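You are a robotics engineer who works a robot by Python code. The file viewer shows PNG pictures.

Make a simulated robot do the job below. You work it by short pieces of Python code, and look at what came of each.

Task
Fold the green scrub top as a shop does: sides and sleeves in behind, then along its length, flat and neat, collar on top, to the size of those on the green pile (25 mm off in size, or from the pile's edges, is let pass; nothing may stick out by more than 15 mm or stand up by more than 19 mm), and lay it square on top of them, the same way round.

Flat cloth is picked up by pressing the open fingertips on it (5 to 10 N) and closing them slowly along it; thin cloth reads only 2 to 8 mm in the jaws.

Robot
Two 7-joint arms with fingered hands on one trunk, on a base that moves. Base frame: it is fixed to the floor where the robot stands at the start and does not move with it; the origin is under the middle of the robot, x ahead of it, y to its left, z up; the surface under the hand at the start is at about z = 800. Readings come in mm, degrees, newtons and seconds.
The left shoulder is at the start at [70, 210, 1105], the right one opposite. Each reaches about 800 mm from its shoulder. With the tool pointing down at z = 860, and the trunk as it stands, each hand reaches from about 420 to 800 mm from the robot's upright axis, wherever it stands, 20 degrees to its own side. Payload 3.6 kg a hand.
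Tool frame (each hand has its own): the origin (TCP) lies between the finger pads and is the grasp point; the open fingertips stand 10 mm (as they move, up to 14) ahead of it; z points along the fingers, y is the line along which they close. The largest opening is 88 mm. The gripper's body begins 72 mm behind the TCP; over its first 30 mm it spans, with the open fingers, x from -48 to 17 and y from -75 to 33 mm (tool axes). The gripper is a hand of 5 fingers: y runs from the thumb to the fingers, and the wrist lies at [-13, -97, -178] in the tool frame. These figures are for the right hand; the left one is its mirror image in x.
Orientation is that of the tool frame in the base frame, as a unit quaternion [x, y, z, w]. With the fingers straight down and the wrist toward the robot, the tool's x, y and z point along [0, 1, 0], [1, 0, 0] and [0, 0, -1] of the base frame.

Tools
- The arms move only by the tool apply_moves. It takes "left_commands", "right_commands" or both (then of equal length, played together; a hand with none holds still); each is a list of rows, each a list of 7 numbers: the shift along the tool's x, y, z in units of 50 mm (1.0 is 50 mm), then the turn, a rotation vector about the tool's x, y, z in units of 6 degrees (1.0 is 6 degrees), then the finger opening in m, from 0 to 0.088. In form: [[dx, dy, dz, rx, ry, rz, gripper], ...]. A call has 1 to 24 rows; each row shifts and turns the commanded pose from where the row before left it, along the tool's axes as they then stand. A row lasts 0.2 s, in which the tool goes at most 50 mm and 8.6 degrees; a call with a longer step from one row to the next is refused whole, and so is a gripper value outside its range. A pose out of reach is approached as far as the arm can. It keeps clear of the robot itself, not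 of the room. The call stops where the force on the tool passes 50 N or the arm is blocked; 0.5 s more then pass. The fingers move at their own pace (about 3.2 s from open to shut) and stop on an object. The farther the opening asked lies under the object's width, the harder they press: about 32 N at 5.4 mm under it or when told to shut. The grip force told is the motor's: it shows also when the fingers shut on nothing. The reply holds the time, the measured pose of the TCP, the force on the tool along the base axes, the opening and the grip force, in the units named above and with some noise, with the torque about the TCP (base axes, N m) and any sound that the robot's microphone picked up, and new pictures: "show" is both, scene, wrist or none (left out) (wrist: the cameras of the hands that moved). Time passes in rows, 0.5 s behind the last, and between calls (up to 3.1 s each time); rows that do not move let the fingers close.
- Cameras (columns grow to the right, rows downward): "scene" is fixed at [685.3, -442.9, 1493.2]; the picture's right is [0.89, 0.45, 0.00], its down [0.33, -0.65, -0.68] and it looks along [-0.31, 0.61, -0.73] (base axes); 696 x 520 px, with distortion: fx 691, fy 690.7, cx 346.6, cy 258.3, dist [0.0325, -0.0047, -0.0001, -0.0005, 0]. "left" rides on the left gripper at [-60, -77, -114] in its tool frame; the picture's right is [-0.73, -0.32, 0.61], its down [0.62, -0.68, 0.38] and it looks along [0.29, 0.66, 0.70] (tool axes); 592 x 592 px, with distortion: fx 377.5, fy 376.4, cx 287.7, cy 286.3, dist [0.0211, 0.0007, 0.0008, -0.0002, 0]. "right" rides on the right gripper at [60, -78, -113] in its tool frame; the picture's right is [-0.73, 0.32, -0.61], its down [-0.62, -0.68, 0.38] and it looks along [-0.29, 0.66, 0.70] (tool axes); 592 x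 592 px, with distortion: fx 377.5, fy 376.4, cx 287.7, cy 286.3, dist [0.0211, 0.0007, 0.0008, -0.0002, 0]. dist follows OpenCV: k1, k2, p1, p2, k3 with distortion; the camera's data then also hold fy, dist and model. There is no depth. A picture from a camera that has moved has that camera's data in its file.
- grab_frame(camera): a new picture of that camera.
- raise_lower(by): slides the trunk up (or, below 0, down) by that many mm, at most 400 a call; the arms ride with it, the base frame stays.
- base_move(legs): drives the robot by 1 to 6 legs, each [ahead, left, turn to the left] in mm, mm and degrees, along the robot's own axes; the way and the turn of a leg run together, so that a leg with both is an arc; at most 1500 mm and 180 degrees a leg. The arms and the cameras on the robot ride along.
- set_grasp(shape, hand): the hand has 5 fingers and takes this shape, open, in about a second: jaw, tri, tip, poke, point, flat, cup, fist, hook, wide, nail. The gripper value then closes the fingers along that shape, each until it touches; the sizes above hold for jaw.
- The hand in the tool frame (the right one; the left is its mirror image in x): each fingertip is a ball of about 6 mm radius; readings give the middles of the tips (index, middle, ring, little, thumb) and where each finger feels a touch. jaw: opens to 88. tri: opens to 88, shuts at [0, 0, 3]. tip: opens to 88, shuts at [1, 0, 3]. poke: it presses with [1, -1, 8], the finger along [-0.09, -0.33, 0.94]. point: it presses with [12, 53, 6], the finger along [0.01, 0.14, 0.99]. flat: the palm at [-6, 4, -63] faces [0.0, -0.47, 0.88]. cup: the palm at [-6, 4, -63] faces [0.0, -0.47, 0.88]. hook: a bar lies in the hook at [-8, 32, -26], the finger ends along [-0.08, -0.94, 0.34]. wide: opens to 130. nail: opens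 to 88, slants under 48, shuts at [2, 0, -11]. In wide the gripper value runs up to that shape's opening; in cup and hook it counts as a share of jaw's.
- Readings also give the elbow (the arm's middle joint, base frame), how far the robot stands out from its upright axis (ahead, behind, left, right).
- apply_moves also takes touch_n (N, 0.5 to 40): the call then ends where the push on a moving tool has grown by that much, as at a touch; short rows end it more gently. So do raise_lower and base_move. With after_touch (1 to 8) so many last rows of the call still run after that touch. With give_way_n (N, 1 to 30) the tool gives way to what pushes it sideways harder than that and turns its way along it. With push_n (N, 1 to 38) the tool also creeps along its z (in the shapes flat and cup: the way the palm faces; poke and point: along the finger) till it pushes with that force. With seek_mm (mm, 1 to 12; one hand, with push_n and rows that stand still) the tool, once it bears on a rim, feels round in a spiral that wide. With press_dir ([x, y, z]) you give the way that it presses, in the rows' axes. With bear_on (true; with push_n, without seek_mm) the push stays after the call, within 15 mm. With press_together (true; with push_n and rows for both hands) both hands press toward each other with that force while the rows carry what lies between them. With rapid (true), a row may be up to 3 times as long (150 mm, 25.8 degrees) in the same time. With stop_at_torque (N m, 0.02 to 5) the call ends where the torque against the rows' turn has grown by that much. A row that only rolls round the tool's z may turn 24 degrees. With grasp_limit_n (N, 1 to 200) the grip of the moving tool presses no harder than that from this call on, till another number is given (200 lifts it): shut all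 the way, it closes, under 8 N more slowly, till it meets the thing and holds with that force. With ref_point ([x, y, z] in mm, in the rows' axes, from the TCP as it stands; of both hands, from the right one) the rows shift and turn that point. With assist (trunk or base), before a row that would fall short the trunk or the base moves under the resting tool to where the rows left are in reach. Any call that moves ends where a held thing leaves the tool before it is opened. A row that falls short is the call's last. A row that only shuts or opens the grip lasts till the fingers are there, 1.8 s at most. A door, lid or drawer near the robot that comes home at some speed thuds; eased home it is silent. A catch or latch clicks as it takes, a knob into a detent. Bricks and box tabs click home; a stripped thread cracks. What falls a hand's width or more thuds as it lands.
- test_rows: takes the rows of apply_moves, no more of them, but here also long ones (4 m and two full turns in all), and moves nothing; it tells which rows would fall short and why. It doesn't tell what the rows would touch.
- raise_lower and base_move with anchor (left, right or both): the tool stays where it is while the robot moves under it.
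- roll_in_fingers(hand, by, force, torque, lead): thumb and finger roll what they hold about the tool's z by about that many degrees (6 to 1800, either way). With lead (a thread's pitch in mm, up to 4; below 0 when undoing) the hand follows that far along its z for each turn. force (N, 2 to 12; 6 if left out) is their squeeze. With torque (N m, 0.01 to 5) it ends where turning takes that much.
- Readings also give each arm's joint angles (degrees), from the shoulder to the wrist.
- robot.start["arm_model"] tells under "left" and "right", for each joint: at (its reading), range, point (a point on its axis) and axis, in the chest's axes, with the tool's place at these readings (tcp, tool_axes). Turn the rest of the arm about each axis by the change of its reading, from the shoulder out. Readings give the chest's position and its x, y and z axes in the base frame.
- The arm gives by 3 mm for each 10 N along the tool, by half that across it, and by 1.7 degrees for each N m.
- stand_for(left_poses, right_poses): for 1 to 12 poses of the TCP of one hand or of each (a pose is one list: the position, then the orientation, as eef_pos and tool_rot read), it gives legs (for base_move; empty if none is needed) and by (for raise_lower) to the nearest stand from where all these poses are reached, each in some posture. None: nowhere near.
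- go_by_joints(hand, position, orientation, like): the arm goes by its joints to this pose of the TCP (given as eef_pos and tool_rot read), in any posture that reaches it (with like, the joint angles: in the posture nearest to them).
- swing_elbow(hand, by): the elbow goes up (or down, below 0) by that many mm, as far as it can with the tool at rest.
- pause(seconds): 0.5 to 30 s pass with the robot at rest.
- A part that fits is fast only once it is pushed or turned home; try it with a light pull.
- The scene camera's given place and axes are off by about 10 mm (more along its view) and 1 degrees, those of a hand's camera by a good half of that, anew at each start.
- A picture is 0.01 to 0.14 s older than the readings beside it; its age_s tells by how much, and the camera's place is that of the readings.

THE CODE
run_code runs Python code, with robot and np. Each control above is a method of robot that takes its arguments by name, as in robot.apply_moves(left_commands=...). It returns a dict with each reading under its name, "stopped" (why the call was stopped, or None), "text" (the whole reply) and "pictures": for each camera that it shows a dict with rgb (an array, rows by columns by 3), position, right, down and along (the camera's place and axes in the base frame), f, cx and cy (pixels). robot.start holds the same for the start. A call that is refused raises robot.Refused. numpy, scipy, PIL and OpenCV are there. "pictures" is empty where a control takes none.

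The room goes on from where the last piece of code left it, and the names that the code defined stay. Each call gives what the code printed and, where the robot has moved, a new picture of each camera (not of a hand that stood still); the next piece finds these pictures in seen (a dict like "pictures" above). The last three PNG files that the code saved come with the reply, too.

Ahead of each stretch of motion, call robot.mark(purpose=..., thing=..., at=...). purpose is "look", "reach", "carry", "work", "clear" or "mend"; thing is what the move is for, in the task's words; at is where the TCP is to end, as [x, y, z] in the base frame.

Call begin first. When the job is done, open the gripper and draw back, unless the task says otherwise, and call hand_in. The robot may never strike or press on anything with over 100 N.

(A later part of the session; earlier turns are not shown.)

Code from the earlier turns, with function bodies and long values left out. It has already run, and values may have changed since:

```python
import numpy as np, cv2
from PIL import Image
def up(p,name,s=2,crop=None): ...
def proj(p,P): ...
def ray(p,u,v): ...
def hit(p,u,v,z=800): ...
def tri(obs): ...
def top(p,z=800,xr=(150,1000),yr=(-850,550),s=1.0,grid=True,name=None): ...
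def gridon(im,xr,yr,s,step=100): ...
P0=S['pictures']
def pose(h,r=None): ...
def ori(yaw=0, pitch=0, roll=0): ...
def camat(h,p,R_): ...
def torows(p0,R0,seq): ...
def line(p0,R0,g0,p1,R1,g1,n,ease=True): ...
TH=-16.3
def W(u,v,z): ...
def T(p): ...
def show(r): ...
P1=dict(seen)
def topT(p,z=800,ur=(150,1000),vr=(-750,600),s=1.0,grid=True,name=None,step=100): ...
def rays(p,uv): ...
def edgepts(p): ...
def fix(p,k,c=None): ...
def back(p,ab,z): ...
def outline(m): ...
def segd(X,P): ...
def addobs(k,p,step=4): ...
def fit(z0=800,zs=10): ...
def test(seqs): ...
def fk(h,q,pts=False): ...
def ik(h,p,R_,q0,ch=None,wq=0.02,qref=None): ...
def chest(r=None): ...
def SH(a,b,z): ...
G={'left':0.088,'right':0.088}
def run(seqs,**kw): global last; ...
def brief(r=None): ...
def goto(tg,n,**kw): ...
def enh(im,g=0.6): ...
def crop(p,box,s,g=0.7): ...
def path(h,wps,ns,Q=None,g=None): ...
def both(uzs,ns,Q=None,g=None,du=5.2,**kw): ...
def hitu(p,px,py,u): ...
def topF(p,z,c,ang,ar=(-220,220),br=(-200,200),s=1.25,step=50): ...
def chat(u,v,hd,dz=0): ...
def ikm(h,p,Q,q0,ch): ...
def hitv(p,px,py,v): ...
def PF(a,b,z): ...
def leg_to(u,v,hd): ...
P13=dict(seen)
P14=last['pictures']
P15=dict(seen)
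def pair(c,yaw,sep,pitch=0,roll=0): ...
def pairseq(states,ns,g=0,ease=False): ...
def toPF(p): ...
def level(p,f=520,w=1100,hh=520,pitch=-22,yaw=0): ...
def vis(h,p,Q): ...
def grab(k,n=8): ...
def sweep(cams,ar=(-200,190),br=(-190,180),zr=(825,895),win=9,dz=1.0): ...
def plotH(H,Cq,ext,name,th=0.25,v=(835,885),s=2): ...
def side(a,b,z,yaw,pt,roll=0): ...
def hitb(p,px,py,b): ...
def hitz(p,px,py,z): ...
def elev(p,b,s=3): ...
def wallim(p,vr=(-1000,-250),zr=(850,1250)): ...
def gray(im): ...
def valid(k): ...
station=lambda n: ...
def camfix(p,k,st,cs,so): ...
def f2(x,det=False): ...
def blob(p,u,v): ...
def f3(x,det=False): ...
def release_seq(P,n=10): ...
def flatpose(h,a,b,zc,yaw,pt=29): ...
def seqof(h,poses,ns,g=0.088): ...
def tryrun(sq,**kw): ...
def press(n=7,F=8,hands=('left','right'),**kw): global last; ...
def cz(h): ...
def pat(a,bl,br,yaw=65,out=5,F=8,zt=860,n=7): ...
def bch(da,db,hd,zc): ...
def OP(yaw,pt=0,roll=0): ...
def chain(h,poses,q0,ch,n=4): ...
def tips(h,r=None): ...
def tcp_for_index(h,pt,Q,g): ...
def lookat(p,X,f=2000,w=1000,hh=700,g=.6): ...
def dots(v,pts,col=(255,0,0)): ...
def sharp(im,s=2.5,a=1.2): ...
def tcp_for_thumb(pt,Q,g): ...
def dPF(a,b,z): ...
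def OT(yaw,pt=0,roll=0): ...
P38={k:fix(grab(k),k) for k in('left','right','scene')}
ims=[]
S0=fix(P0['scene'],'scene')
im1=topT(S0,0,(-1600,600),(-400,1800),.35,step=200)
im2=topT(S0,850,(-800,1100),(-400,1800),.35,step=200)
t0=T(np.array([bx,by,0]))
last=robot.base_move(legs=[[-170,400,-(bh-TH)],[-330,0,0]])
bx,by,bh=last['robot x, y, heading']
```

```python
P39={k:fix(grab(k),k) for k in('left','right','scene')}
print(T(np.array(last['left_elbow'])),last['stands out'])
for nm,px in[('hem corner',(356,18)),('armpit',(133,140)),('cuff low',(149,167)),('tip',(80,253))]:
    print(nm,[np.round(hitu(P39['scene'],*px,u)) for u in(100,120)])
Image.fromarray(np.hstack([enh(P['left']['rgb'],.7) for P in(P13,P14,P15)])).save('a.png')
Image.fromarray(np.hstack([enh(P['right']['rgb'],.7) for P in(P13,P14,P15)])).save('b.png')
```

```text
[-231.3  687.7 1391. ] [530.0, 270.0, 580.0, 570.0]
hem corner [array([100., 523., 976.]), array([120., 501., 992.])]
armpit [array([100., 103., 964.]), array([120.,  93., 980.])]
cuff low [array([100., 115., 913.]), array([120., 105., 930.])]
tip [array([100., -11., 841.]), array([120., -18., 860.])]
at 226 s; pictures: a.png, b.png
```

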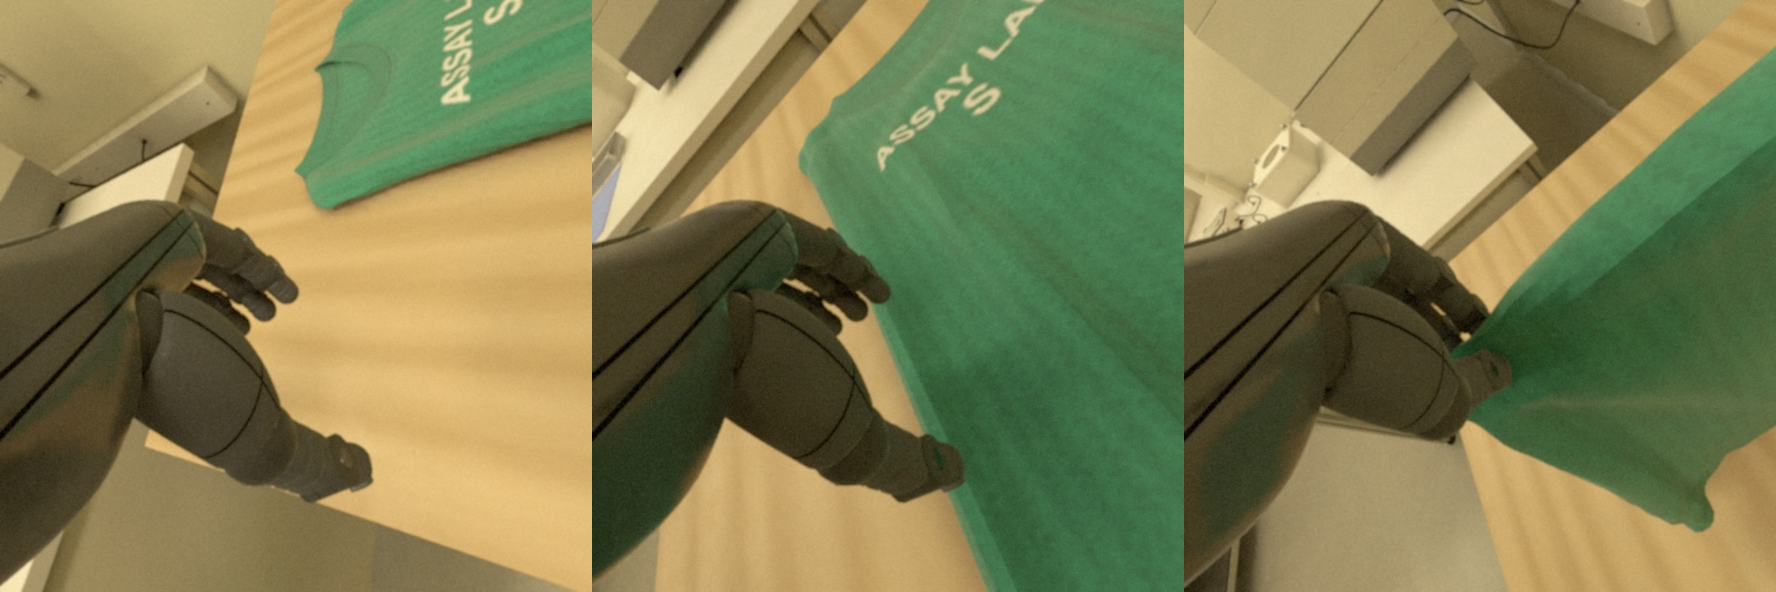

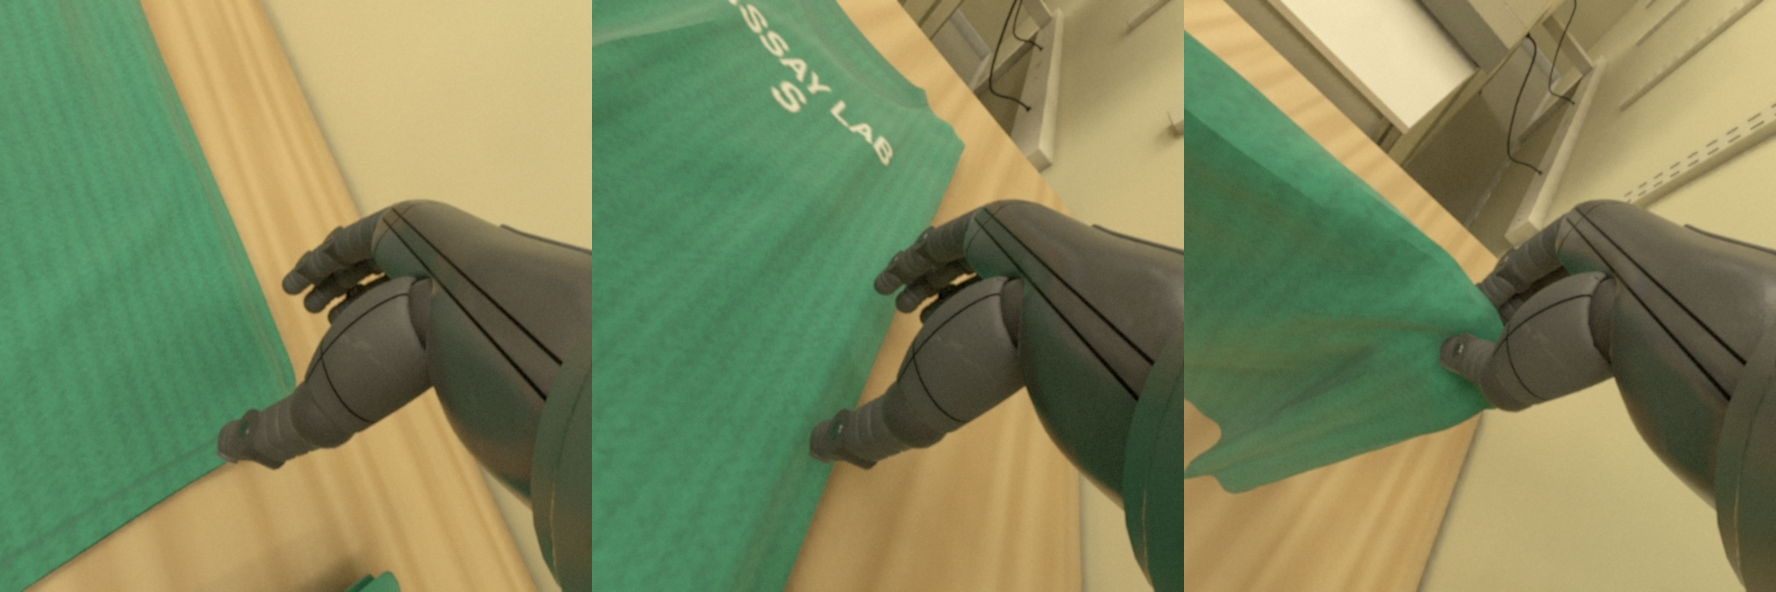

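```python
last=robot.raise_lower(by=-240)
if not last['stopped']:
    sq={'left':line(*pose('left'),0,W(178,481,1032),OT(0,10),0,8),'right':line(*pose('right'),0,W(178,-112,1032),OT(0,10),0,8)}
    tryrun(sq)
brief(); print(T(np.array(last['left_elbow'])))
```

```text
left [ 178.2  480.6 1031. ] F [-0.6, -0.4, -0.5] w 4.4 gf 6.1 q [65.7, 64.7, -54.0, 110.4, 53.8, -70.8, 43.3]
right [ 178.3 -111.6 1031.1] F [0.2, 1.0, -0.5] w 0.0 gf 15.1 q [107.9, 66.2, -106.0, 109.5, 60.7, -55.3, 53.9]
t 232.0 chest [-326.8, 288.7, 1158.8] stopped None
   left_fingertips: [[-4.9, 9.0, 3.9], [10.2, 7.6, 2.8], [22.8, 3.8, 0.6], [36.6, 4.5, -10.7], [-0.2, -6.4, 1.3]]
   right_fingertips: [[6.6, 4.2, 4.5], [-8.4, 1.8, 4.7], [-23.8, -1.8, 1.1], [-37.1, -0.3, -10.6], [-0.3, -5.9, 3.3]]
   left joints allow a turn about the tool's z of: [90.0, -20.0]
   right joints allow a turn about the tool's z of: [90.0, -100.0]
[-177.6  660.7 1112. ]
at 232 s; pictures: scene, right, left
```

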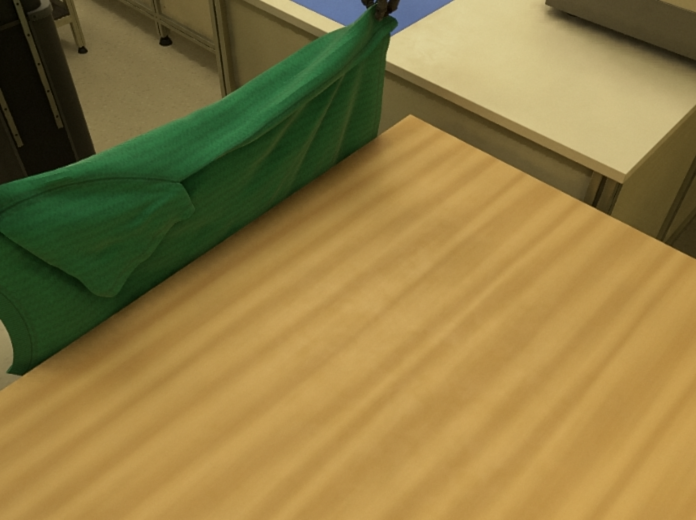

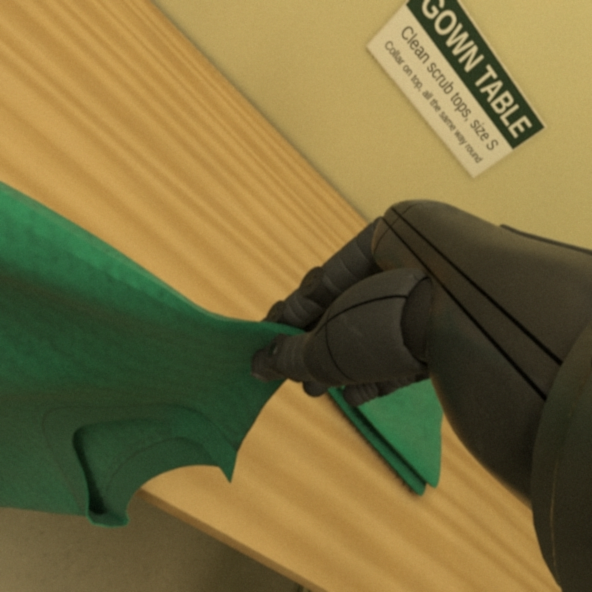

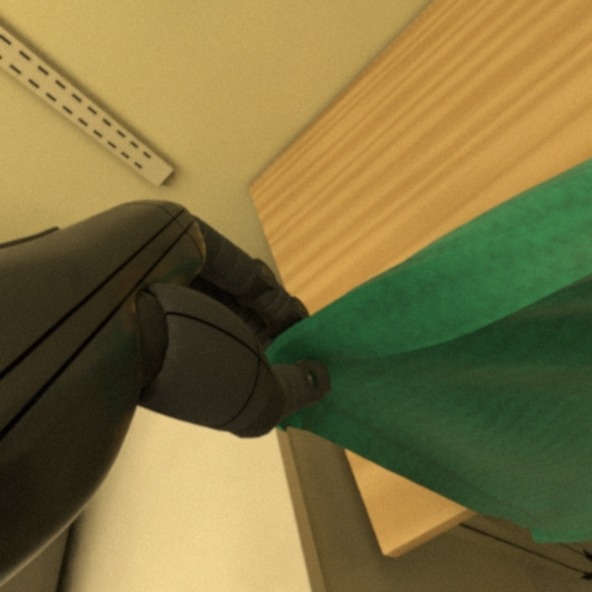

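```python
last=robot.base_move(legs=[[435,3,0]]); brief()
def basepose():
    bx,by,bh=last['robot x, y, heading']; t=T(np.array([bx,by,0])); return np.array([t[0],t[1],bh-TH])
print(basepose())
P40={k:fix(grab(k),k) for k in('left','right','scene')}
Image.fromarray(topT(P40['scene'],801,(150,900),(-300,600),1)).save('a.png')
```

```text
left [ 607.9  480.4 1032.1] F [-0.4, -0.6, -1.0] w 4.4 gf 6.4 q [65.7, 64.8, -54.0, 110.6, 53.7, -70.8, 43.4]
right [ 609.5 -111.9 1032.5] F [0.2, 0.5, -0.9] w 0.0 gf 14.3 q [107.9, 66.2, -105.9, 109.5, 60.6, -55.3, 54.0]
t 236.6 chest [86.0, 166.8, 1158.9] stopped None
   left_fingertips: [[-4.9, 9.0, 3.9], [10.2, 7.6, 2.8], [22.8, 3.8, 0.6], [36.6, 4.5, -10.7], [-0.2, -6.4, 1.3]]
   right_fingertips: [[6.6, 4.2, 4.5], [-8.4, 1.8, 4.7], [-23.8, -1.8, 1.1], [-37.1, -0.3, -10.6], [-0.3, -5.9, 3.3]]
[ 35.8 181.9  -0.5]
at 238 s; pictures: scene, right, left, a.png
```

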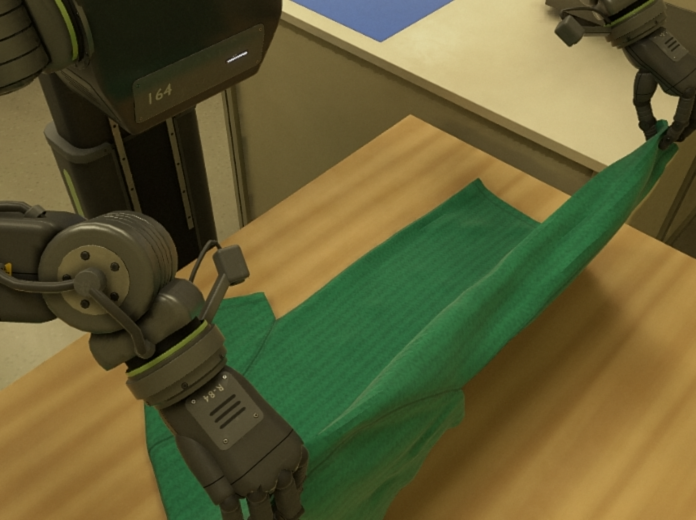

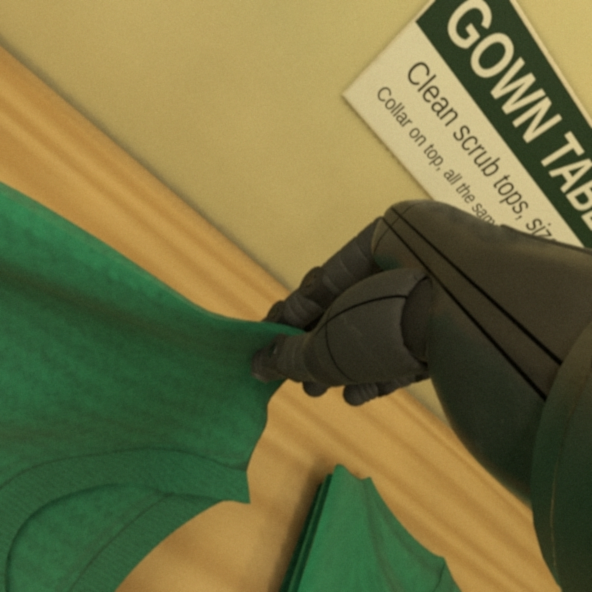

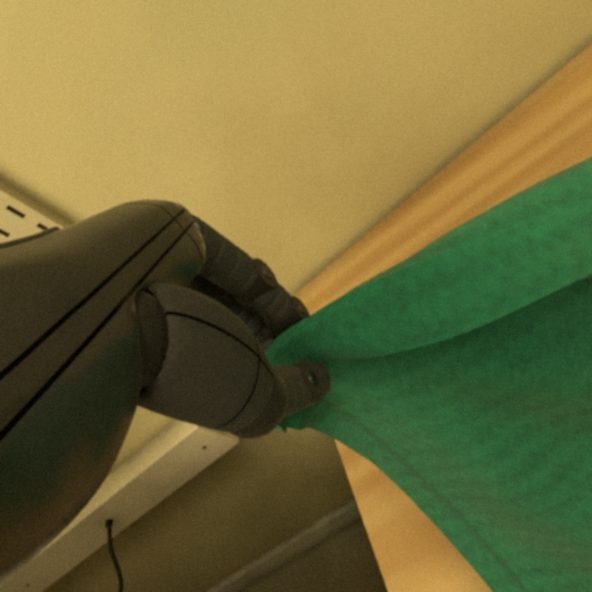

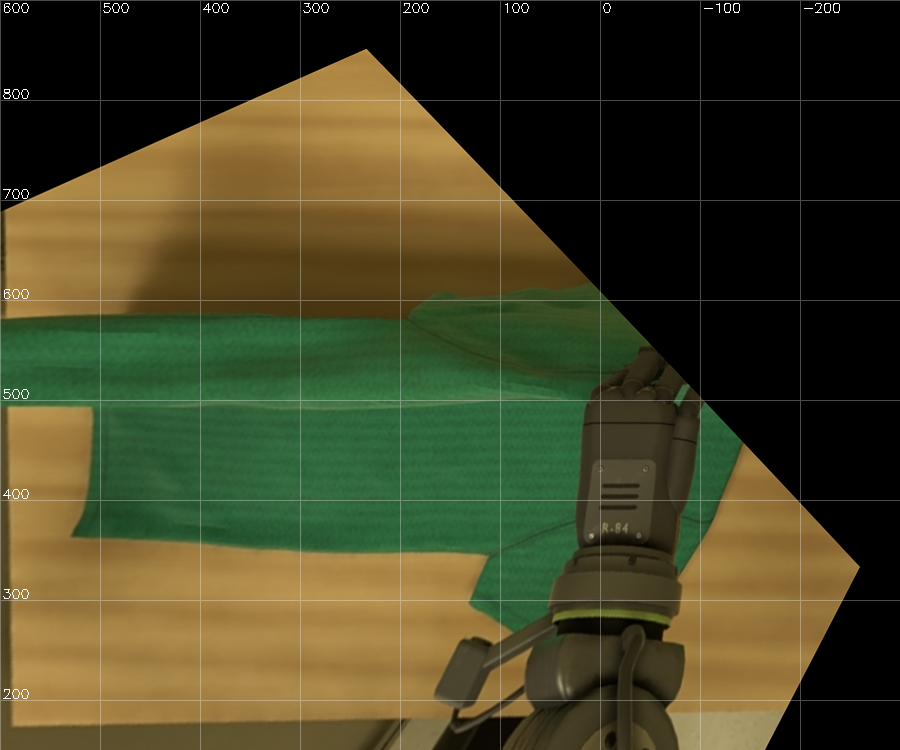

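```python
def two(wl,wr,ns,Q,g):
    return {'left':path('left',wl,ns,Q,g),'right':path('right',wr,ns,Q,g)}
uz=[(655,950),(700,870),(724,826),(724,826),(728,824),(722,862),(640,930),(520,960)]
ns=[3,3,3,1,3,2,3,4]
Qs=[OT(0,10)]*6+[OT(0,5),OT(0,0)]; gs=[0,0,0,0,.03,.04,.05,.056]
vl=[480]*6+[484,488]; vr=[-112]*6+[-114,-116]
sq=two([W(u+3,v,z) for (u,z),v in zip(uz,vl)],[W(u,v,z) for (u,z),v in zip(uz,vr)],ns,Qs,gs)
test(sq)
```

```text
every row is in reach
left fingertips at the last pose, as now bent (base frame): [[648.0, 314.0, 955.0], [651.0, 329.0, 956.0], [651.0, 342.0, 958.0], [655.0, 355.0, 969.0], [635.0, 323.0, 957.0]]
right fingertips at the last pose, as now bent (base frame): [[474.0, -252.0, 955.0], [467.0, -266.0, 955.0], [459.0, -279.0, 958.0], [458.0, -292.0, 969.0], [462.0, -256.0, 955.0]]
at 238 s; pictures: scene
```

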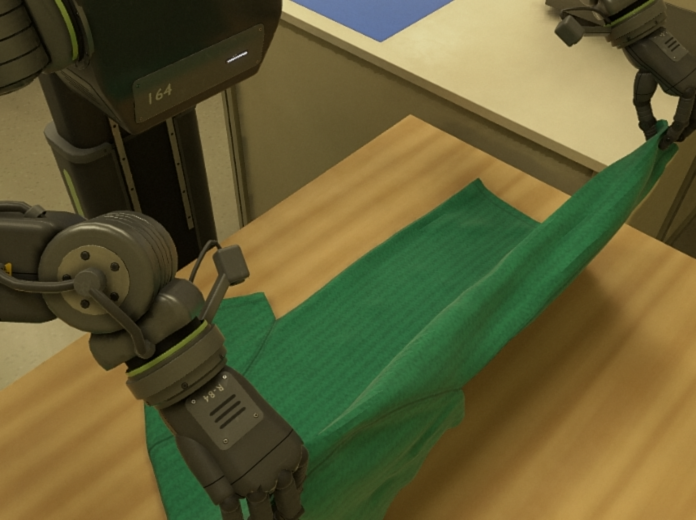

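```python
uz[-1]=(480,950); ns[-1]=5
sq=two([W(u+3,v,z) for (u,z),v in zip(uz,vl)],[W(u,v,z) for (u,z),v in zip(uz,vr)],ns,Qs,gs)
tryrun(sq); brief()
P41={k:fix(grab(k),k) for k in('left','right','scene')}
Image.fromarray(np.hstack([topT(P41[k],802,(170,830),(-250,600),.8,step=50) for k in('left','right')])).save('a.png')
Image.fromarray(topT(P41['scene'],801,(170,830),(-250,600),1.4,step=50)).save('b.png')
```

```text
left [484.2 488.1 949.1] F [-0.1, 0.4, 0.2] w 56.0 gf 0.1 q [51.2, 82.7, -56.3, 130.7, 54.4, -65.2, 53.6]
right [ 481.  -116.   949.3] F [0.1, 0.4, 0.4] w 55.6 gf 0.0 q [100.6, 81.9, -108.7, 131.4, 53.7, -60.7, 59.6]
t 243.3 chest [85.8, 166.9, 1161.7] stopped None
   left_fingertips: [[-5.4, 32.8, 4.4], [9.6, 33.2, 3.8], [22.2, 33.8, -0.7], [36.0, 36.9, -9.2], [-0.8, -34.0, 3.2]]
   right_fingertips: [[4.6, 34.3, 3.2], [-8.8, 34.5, 3.1], [-24.0, 34.2, 1.4], [-34.6, 33.7, -9.8], [0.0, -35.1, 3.0]]
   left joints allow a turn about the tool's z of: [90.0, -20.0]
   right joints allow a turn about the tool's z of: [60.0, -130.0]
at 243 s; pictures: scene, right, left, a.png, b.png
```

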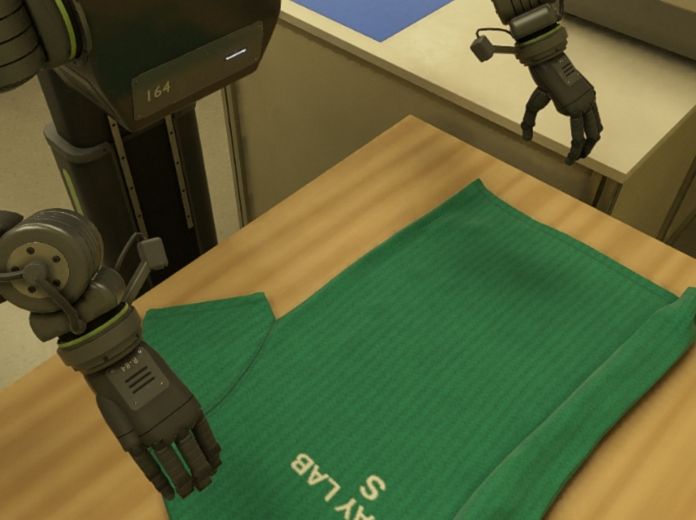

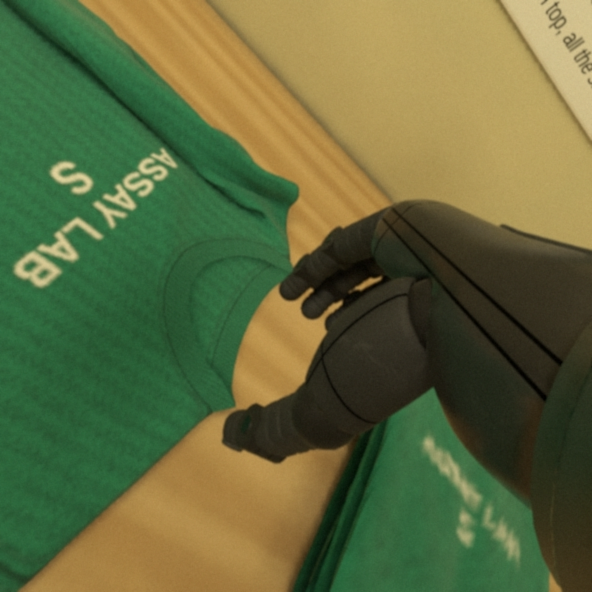

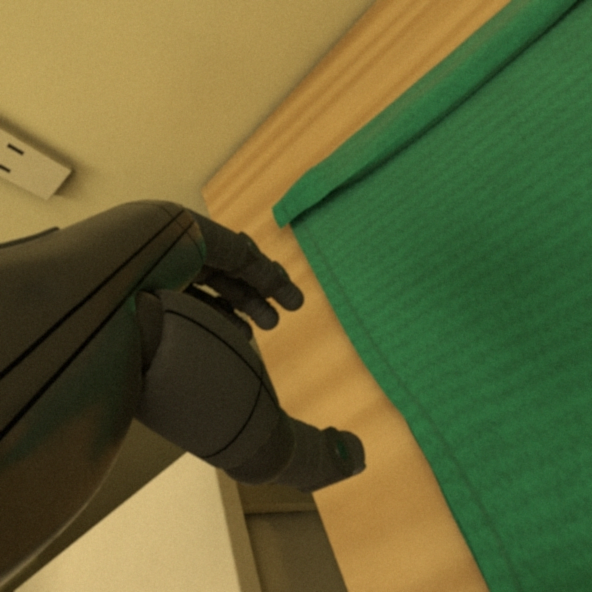

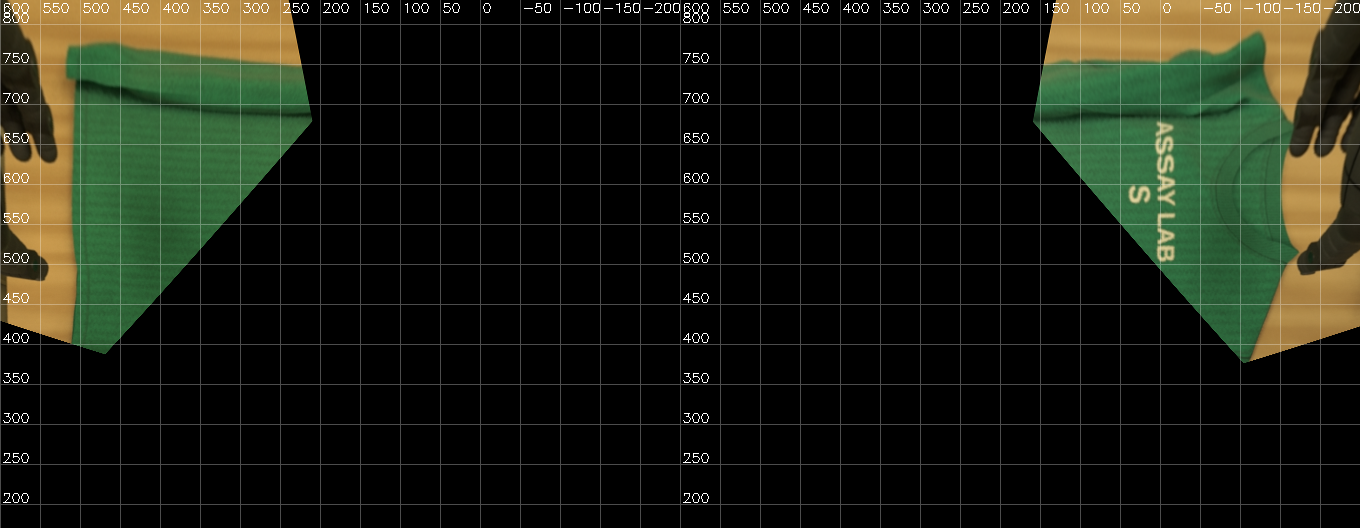

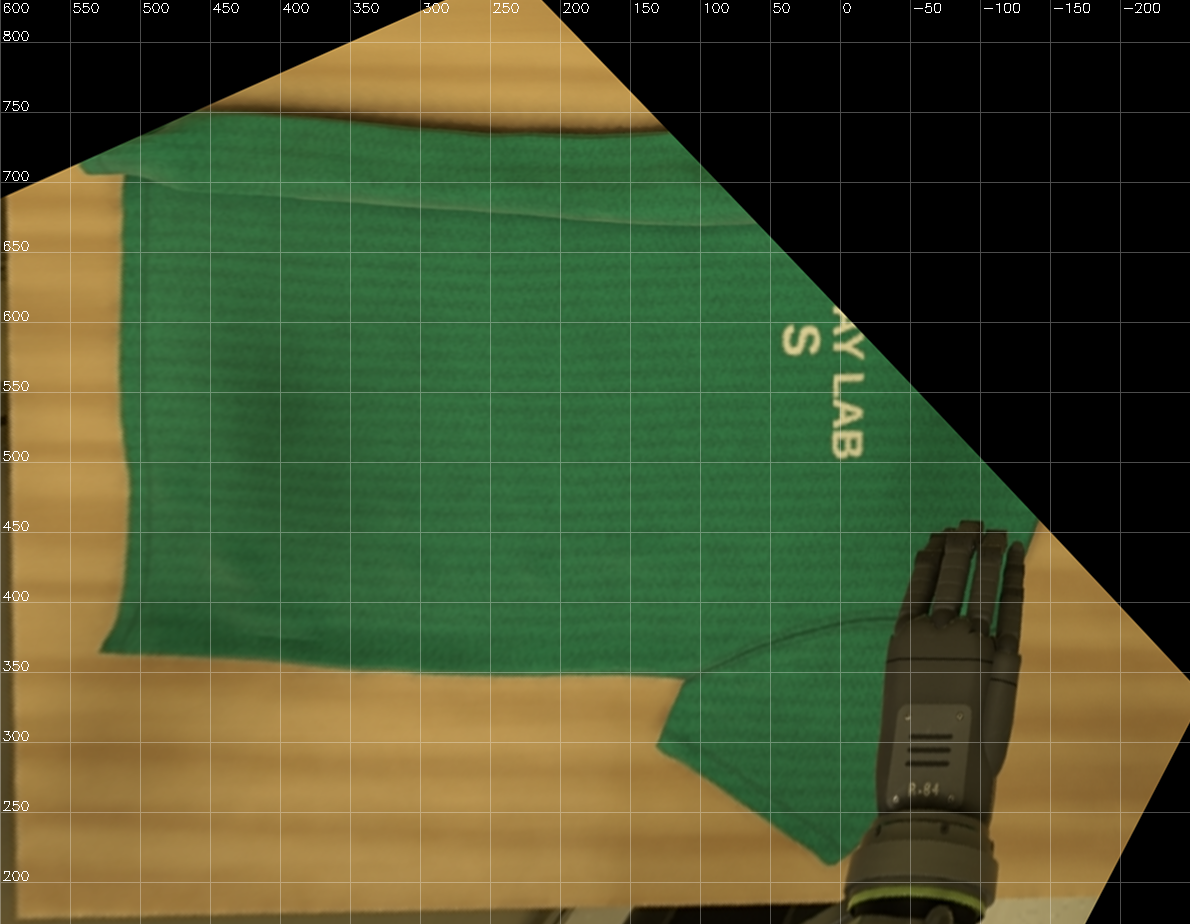

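```python
Q=OT(-2,0)
robot.mark(purpose='mend',thing='side fold of the green scrub top',at=W(446,-106,812).tolist())
sq={'left':line(*pose('left'),.056,W(466,484,821),Q,.056,7),'right':line(*pose('right'),.056,W(446,-106,821),Q,.056,7)}
if tryrun(sq):
    rows=[[0,0,0,0,0,0,.056]]*7+[[0,0,0,0,0,0,float(g)] for g in np.linspace(.056,0,14)[1:]]+[[0,0,0,0,0,0,0]]*2
    last=robot.apply_moves(left_commands=rows,right_commands=rows,push_n=7.5,grasp_limit_n=16); G['left']=G['right']=0
brief()
```

```text
left [467.3 484.2 811. ] F [-0.3, -0.3, 8.5] w 8.0 gf 15.8 q [34.8, 77.6, -65.4, 124.1, 28.5, -50.4, 64.6]
right [ 445.3 -105.2  811.8] F [1.0, 0.9, 7.1] w 7.2 gf 16.4 q [84.2, 76.2, -121.5, 128.7, 21.5, -51.0, 84.3]
t 253.3 chest [84.4, 167.3, 1159.1] stopped None
   left_mean force: [0.36, -0.09, 6.21]
   left_fingertips: [[-4.8, 10.3, 3.6], [8.9, 9.9, 2.9], [23.3, 4.9, -0.4], [36.3, 6.3, -9.9], [-0.4, -2.2, 0.4]]
   right_mean force: [0.71, 0.03, 6.42]
   right_fingertips: [[4.7, 11.0, 3.0], [-9.3, 8.6, 2.9], [-22.9, 5.6, 0.8], [-35.2, 6.0, -10.0], [0.9, -4.0, 0.2]]
   left joints allow a turn about the tool's z of: [30.0, -30.0]
   right joints allow a turn about the tool's z of: [90.0, -30.0]
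at 253 s; pictures: scene, right, left
```

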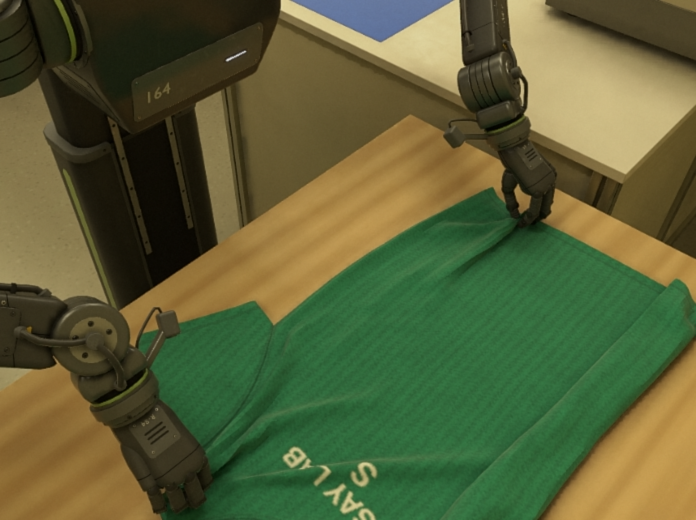

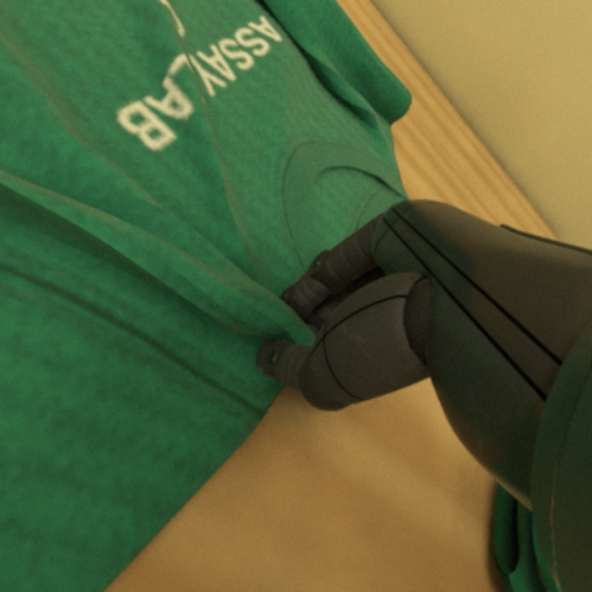

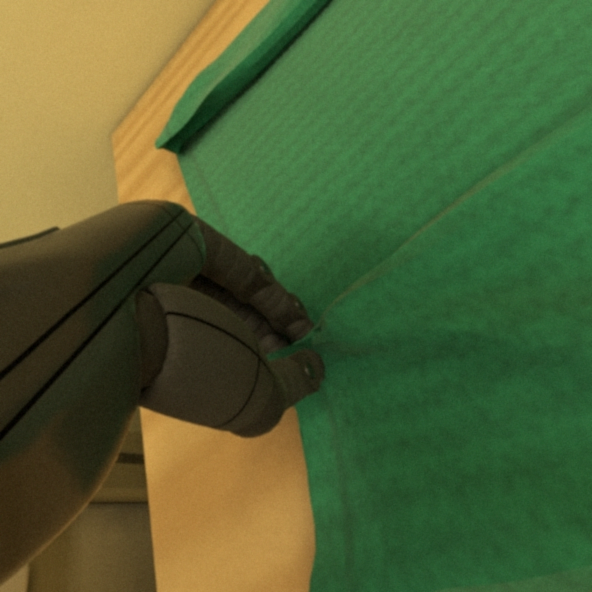

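```python
robot.mark(purpose='mend',thing='green scrub top, turned onto its front',at=W(720,-106,822).tolist())
sq=two([W(472,485,850),W(520,486,980),W(560,486,1135)],[W(452,-106,850),W(512,-107,980),W(560,-107,1135)],[3,5,6],[OT(-2,0),OT(-1,8),OT(0,20)],0)
if tryrun(sq):
    brief()
    if not last['stopped']: last=robot.raise_lower(by=205)
brief()
```

```text
left [ 561.6  485.6 1131.1] F [-0.5, -0.4, -1.7] w 5.6 gf 15.9 q [68.7, 72.8, -43.4, 122.7, 58.0, -75.2, 45.7]
right [ 561.2 -107.7 1131.8] F [-0.1, 0.5, -1.0] w 4.8 gf 15.8 q [117.0, 74.6, -98.3, 123.1, 60.8, -64.3, 55.7]
t 256.9 chest [86.4, 166.7, 1158.4] stopped None
   left_fingertips: [[-4.1, 9.9, 3.7], [9.8, 8.3, 3.2], [22.9, 3.3, 0.0], [35.8, 4.6, -10.1], [-0.4, -2.2, 0.4]]
   right_fingertips: [[3.7, 10.9, 3.5], [-9.3, 8.6, 2.9], [-23.0, 5.5, 0.6], [-37.4, 4.1, -9.7], [1.4, -4.0, 0.7]]
   left joints allow a turn about the tool's z of: [90.0, -10.0]
   right joints allow a turn about the tool's z of: [80.0, -100.0]
left [ 561.8  485.4 1334.7] F [-0.7, -0.6, -0.9] w 4.8 gf 16.2 q [68.5, 73.0, -43.6, 122.9, 57.8, -74.9, 45.9]
right [ 561.5 -107.5 1335.6] F [-0.3, 0.6, -1.1] w 4.8 gf 16.3 q [116.2, 74.7, -97.7, 123.3, 60.5, -64.4, 55.8]
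t 260.7 chest [87.0, 166.5, 1363.8] stopped None
   left_fingertips: [[-2.8, 10.9, 4.0], [9.8, 8.3, 3.2], [22.9, 3.3, 0.0], [35.8, 4.6, -10.1], [-0.1, -0.3, 0.3]]
   right_fingertips: [[3.7, 10.9, 3.5], [-9.3, 8.6, 2.9], [-23.0, 5.5, 0.6], [-37.4, 4.1, -9.7], [1.4, -4.0, 0.7]]
at 261 s; pictures: scene, right, left
```

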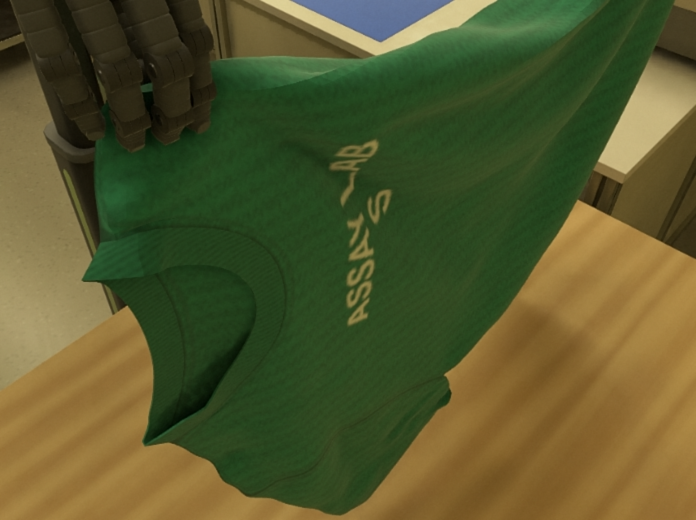

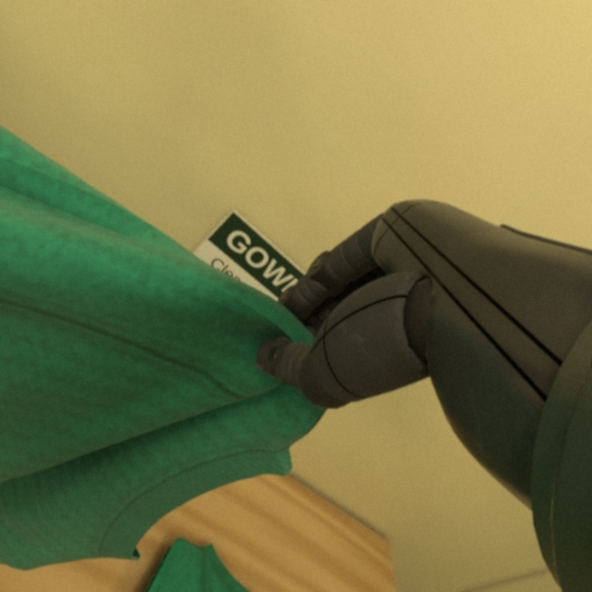

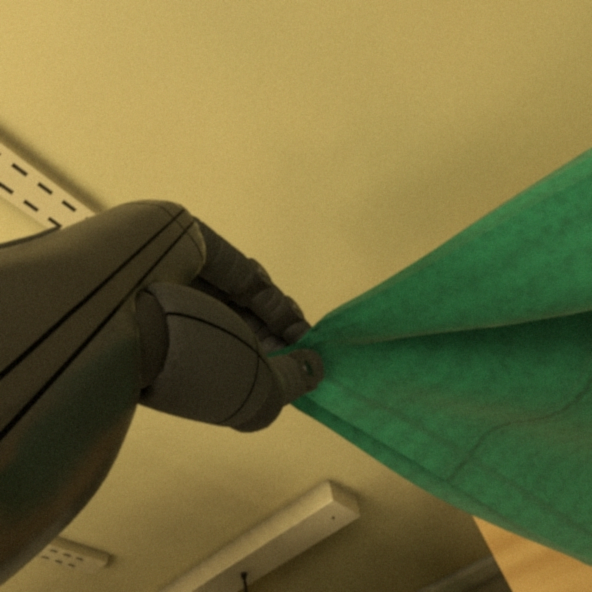

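```python
last=robot.base_move(legs=[[-450,0,0]]); print(basepose(),last['stopped'],last['left_fingertips'])
last=robot.raise_lower(by=-205)
if not last['stopped']:
    b=basepose()
    sq={'left':line(*pose('left'),0,W(b[0]+548,486,1032),OT(0,10),0,6),'right':line(*pose('right'),0,W(b[0]+548,-108,1032),OT(0,10),0,6)}
    tryrun(sq,grasp_limit_n=12)
brief()
```

```text
[-415.2  185.8   -0.1] None [[-2.8, 10.9, 4.0], [9.8, 8.3, 3.2], [22.9, 3.3, 0.0], [35.8, 4.6, -10.1], [-0.1, -0.3, 0.3]]
left [ 132.7  486.3 1031.6] F [-0.7, -0.2, -0.3] w 2.8 gf 12.3 q [62.1, 67.8, -50.2, 115.6, 54.0, -71.7, 44.5]
right [ 132.3 -107.6 1031.1] F [-0.2, 0.6, -0.7] w 4.0 gf 12.3 q [106.4, 70.5, -102.8, 115.8, 58.8, -58.3, 55.4]
t 270.8 chest [-347.7, 296.1, 1156.3] stopped None
   left_fingertips: [[-4.8, 9.4, 3.4], [9.5, 8.9, 4.5], [24.1, 1.8, 0.5], [34.4, 4.4, -10.6], [-0.8, -2.1, 1.4]]
   right_fingertips: [[5.5, 11.3, 3.4], [-10.1, 7.6, 2.9], [-22.6, 4.0, 0.9], [-35.2, 4.1, -9.7], [0.7, -4.4, 1.4]]
   left joints allow a turn about the tool's z of: [90.0, -20.0]
   right joints allow a turn about the tool's z of: [90.0, -100.0]
at 271 s; pictures: scene, right, left
```

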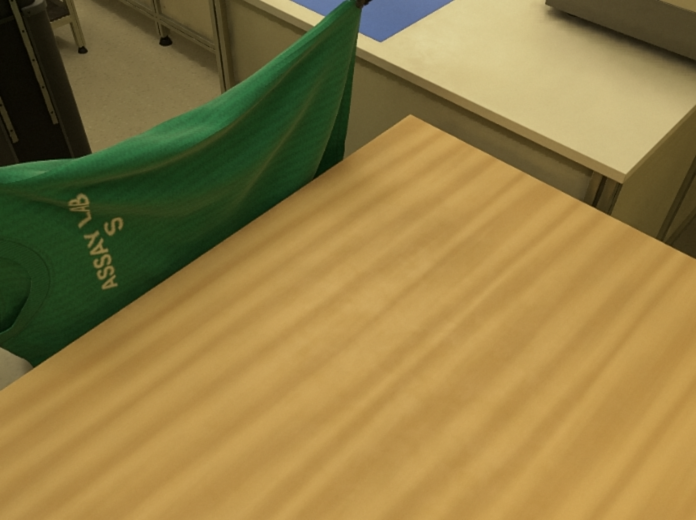

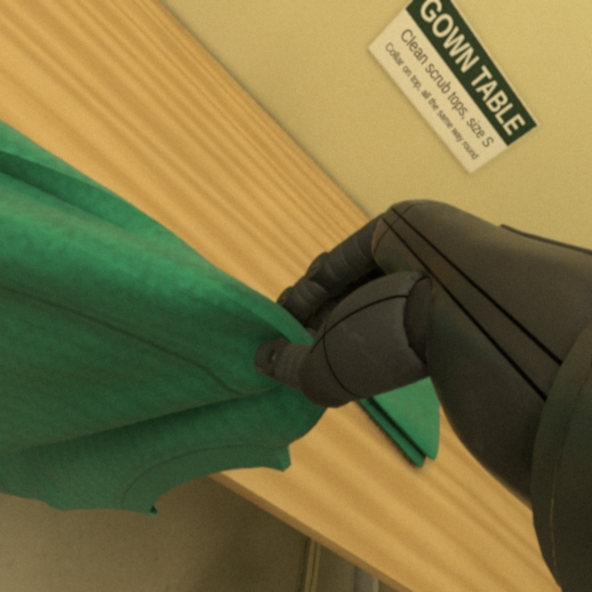

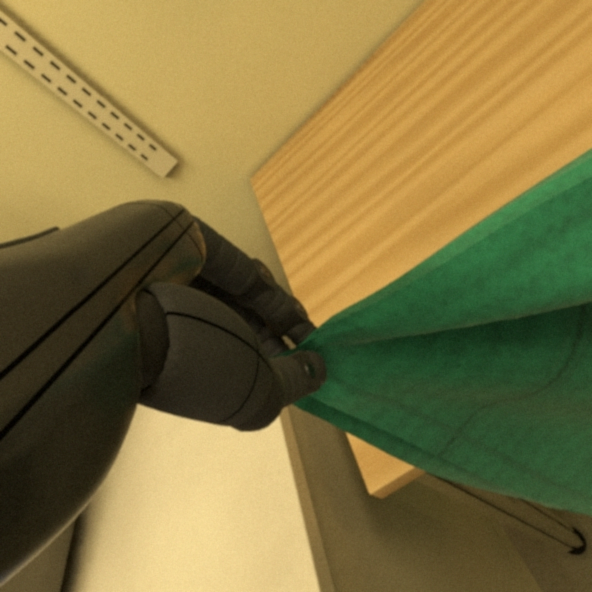

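```python
last=robot.base_move(legs=[[450,0,0]]); brief(); print(basepose())
P42={k:fix(grab(k),k) for k in('left','right','scene')}
Image.fromarray(topT(P42['scene'],801,(150,800),(-250,600),1.2,step=50)).save('a.png')
```

```text
left [ 586.7  485.4 1031.3] F [-0.4, -0.2, -0.8] w 2.8 gf 11.6 q [62.3, 67.8, -50.3, 115.9, 54.0, -72.3, 44.5]
right [ 586.7 -109.2 1030.9] F [0.4, 0.4, -1.2] w 4.0 gf 12.1 q [106.5, 70.8, -102.8, 116.1, 58.8, -58.4, 55.4]
t 275.0 chest [89.4, 166.9, 1156.3] stopped None
   left_fingertips: [[-4.8, 9.4, 3.4], [9.5, 8.9, 4.5], [24.1, 1.8, 0.5], [34.4, 4.4, -10.6], [-0.8, -2.1, 1.4]]
   right_fingertips: [[5.5, 11.3, 3.4], [-10.1, 7.6, 2.9], [-22.6, 4.0, 0.9], [-35.2, 4.1, -9.7], [0.7, -4.4, 1.4]]
[ 35.2 182.2  -0.2]
at 276 s; pictures: scene, right, left, a.png
```

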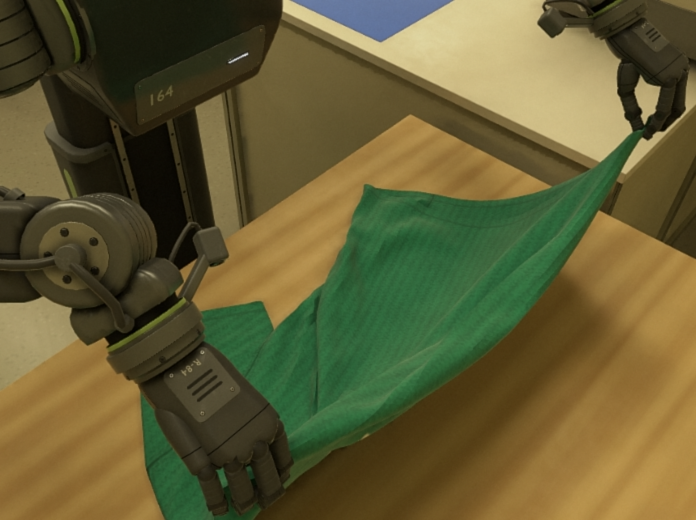

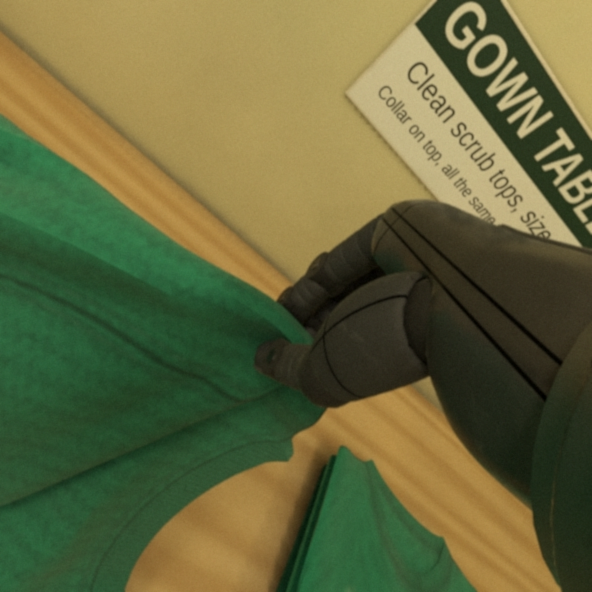

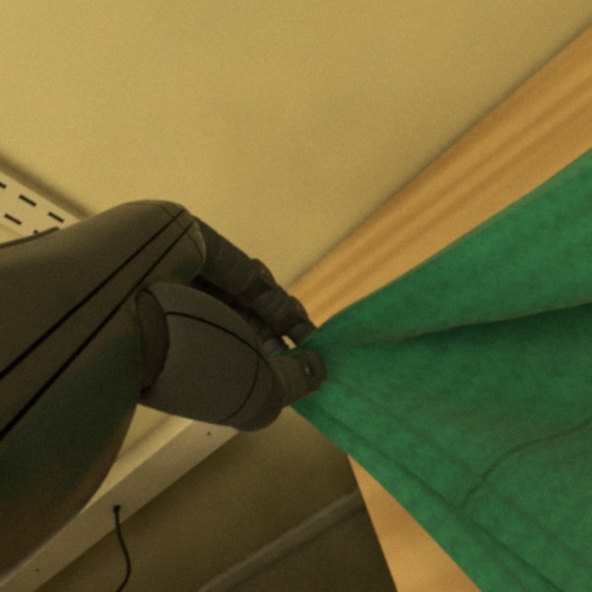

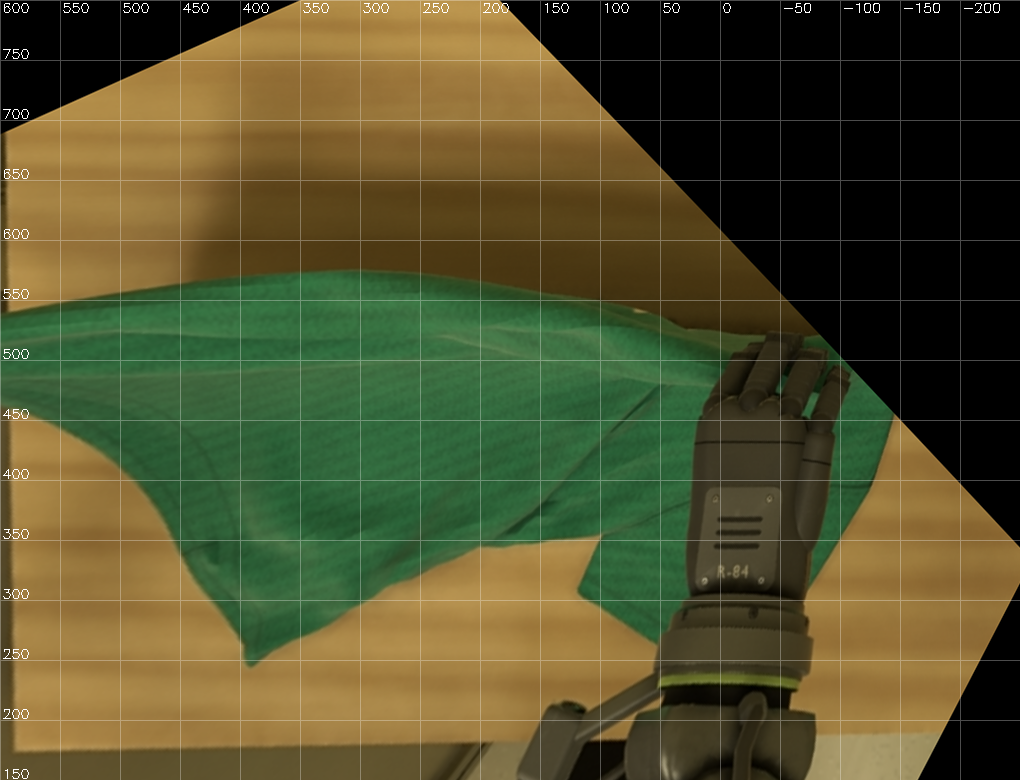

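```python
P42={k:fix(grab(k,16),k) for k in('left','right','scene')}
Image.fromarray(sharp(crop(P42['left'],(250,250,592,592),3,.55),4)).save('a.png')
Image.fromarray(sharp(crop(P42['scene'],(240,90,696,460),3,.6),4)).save('b.png')
for px in[(470,512),(530,450),(590,420),(487,590)]:
    print(px,[np.round(hitu(P42['left'],*px,u)) for u in(560,575,590)])
print(T(P42['left']['position']))
```

```text
(470, 512) [array([560., 496., 881.]), array([575., 510., 825.]), array([590., 525., 770.])]
(530, 450) [array([560., 446., 919.]), array([575., 450., 872.]), array([590., 454., 825.])]
(590, 420) [array([560., 418., 917.]), array([575., 416., 870.]), array([590., 414., 823.])]
(487, 590) [array([560., 574., 669.]), array([575., 606., 567.]), array([590., 638., 464.])]
[ 492.6  429.1 1129.4]
at 276 s; pictures: a.png, b.png
```

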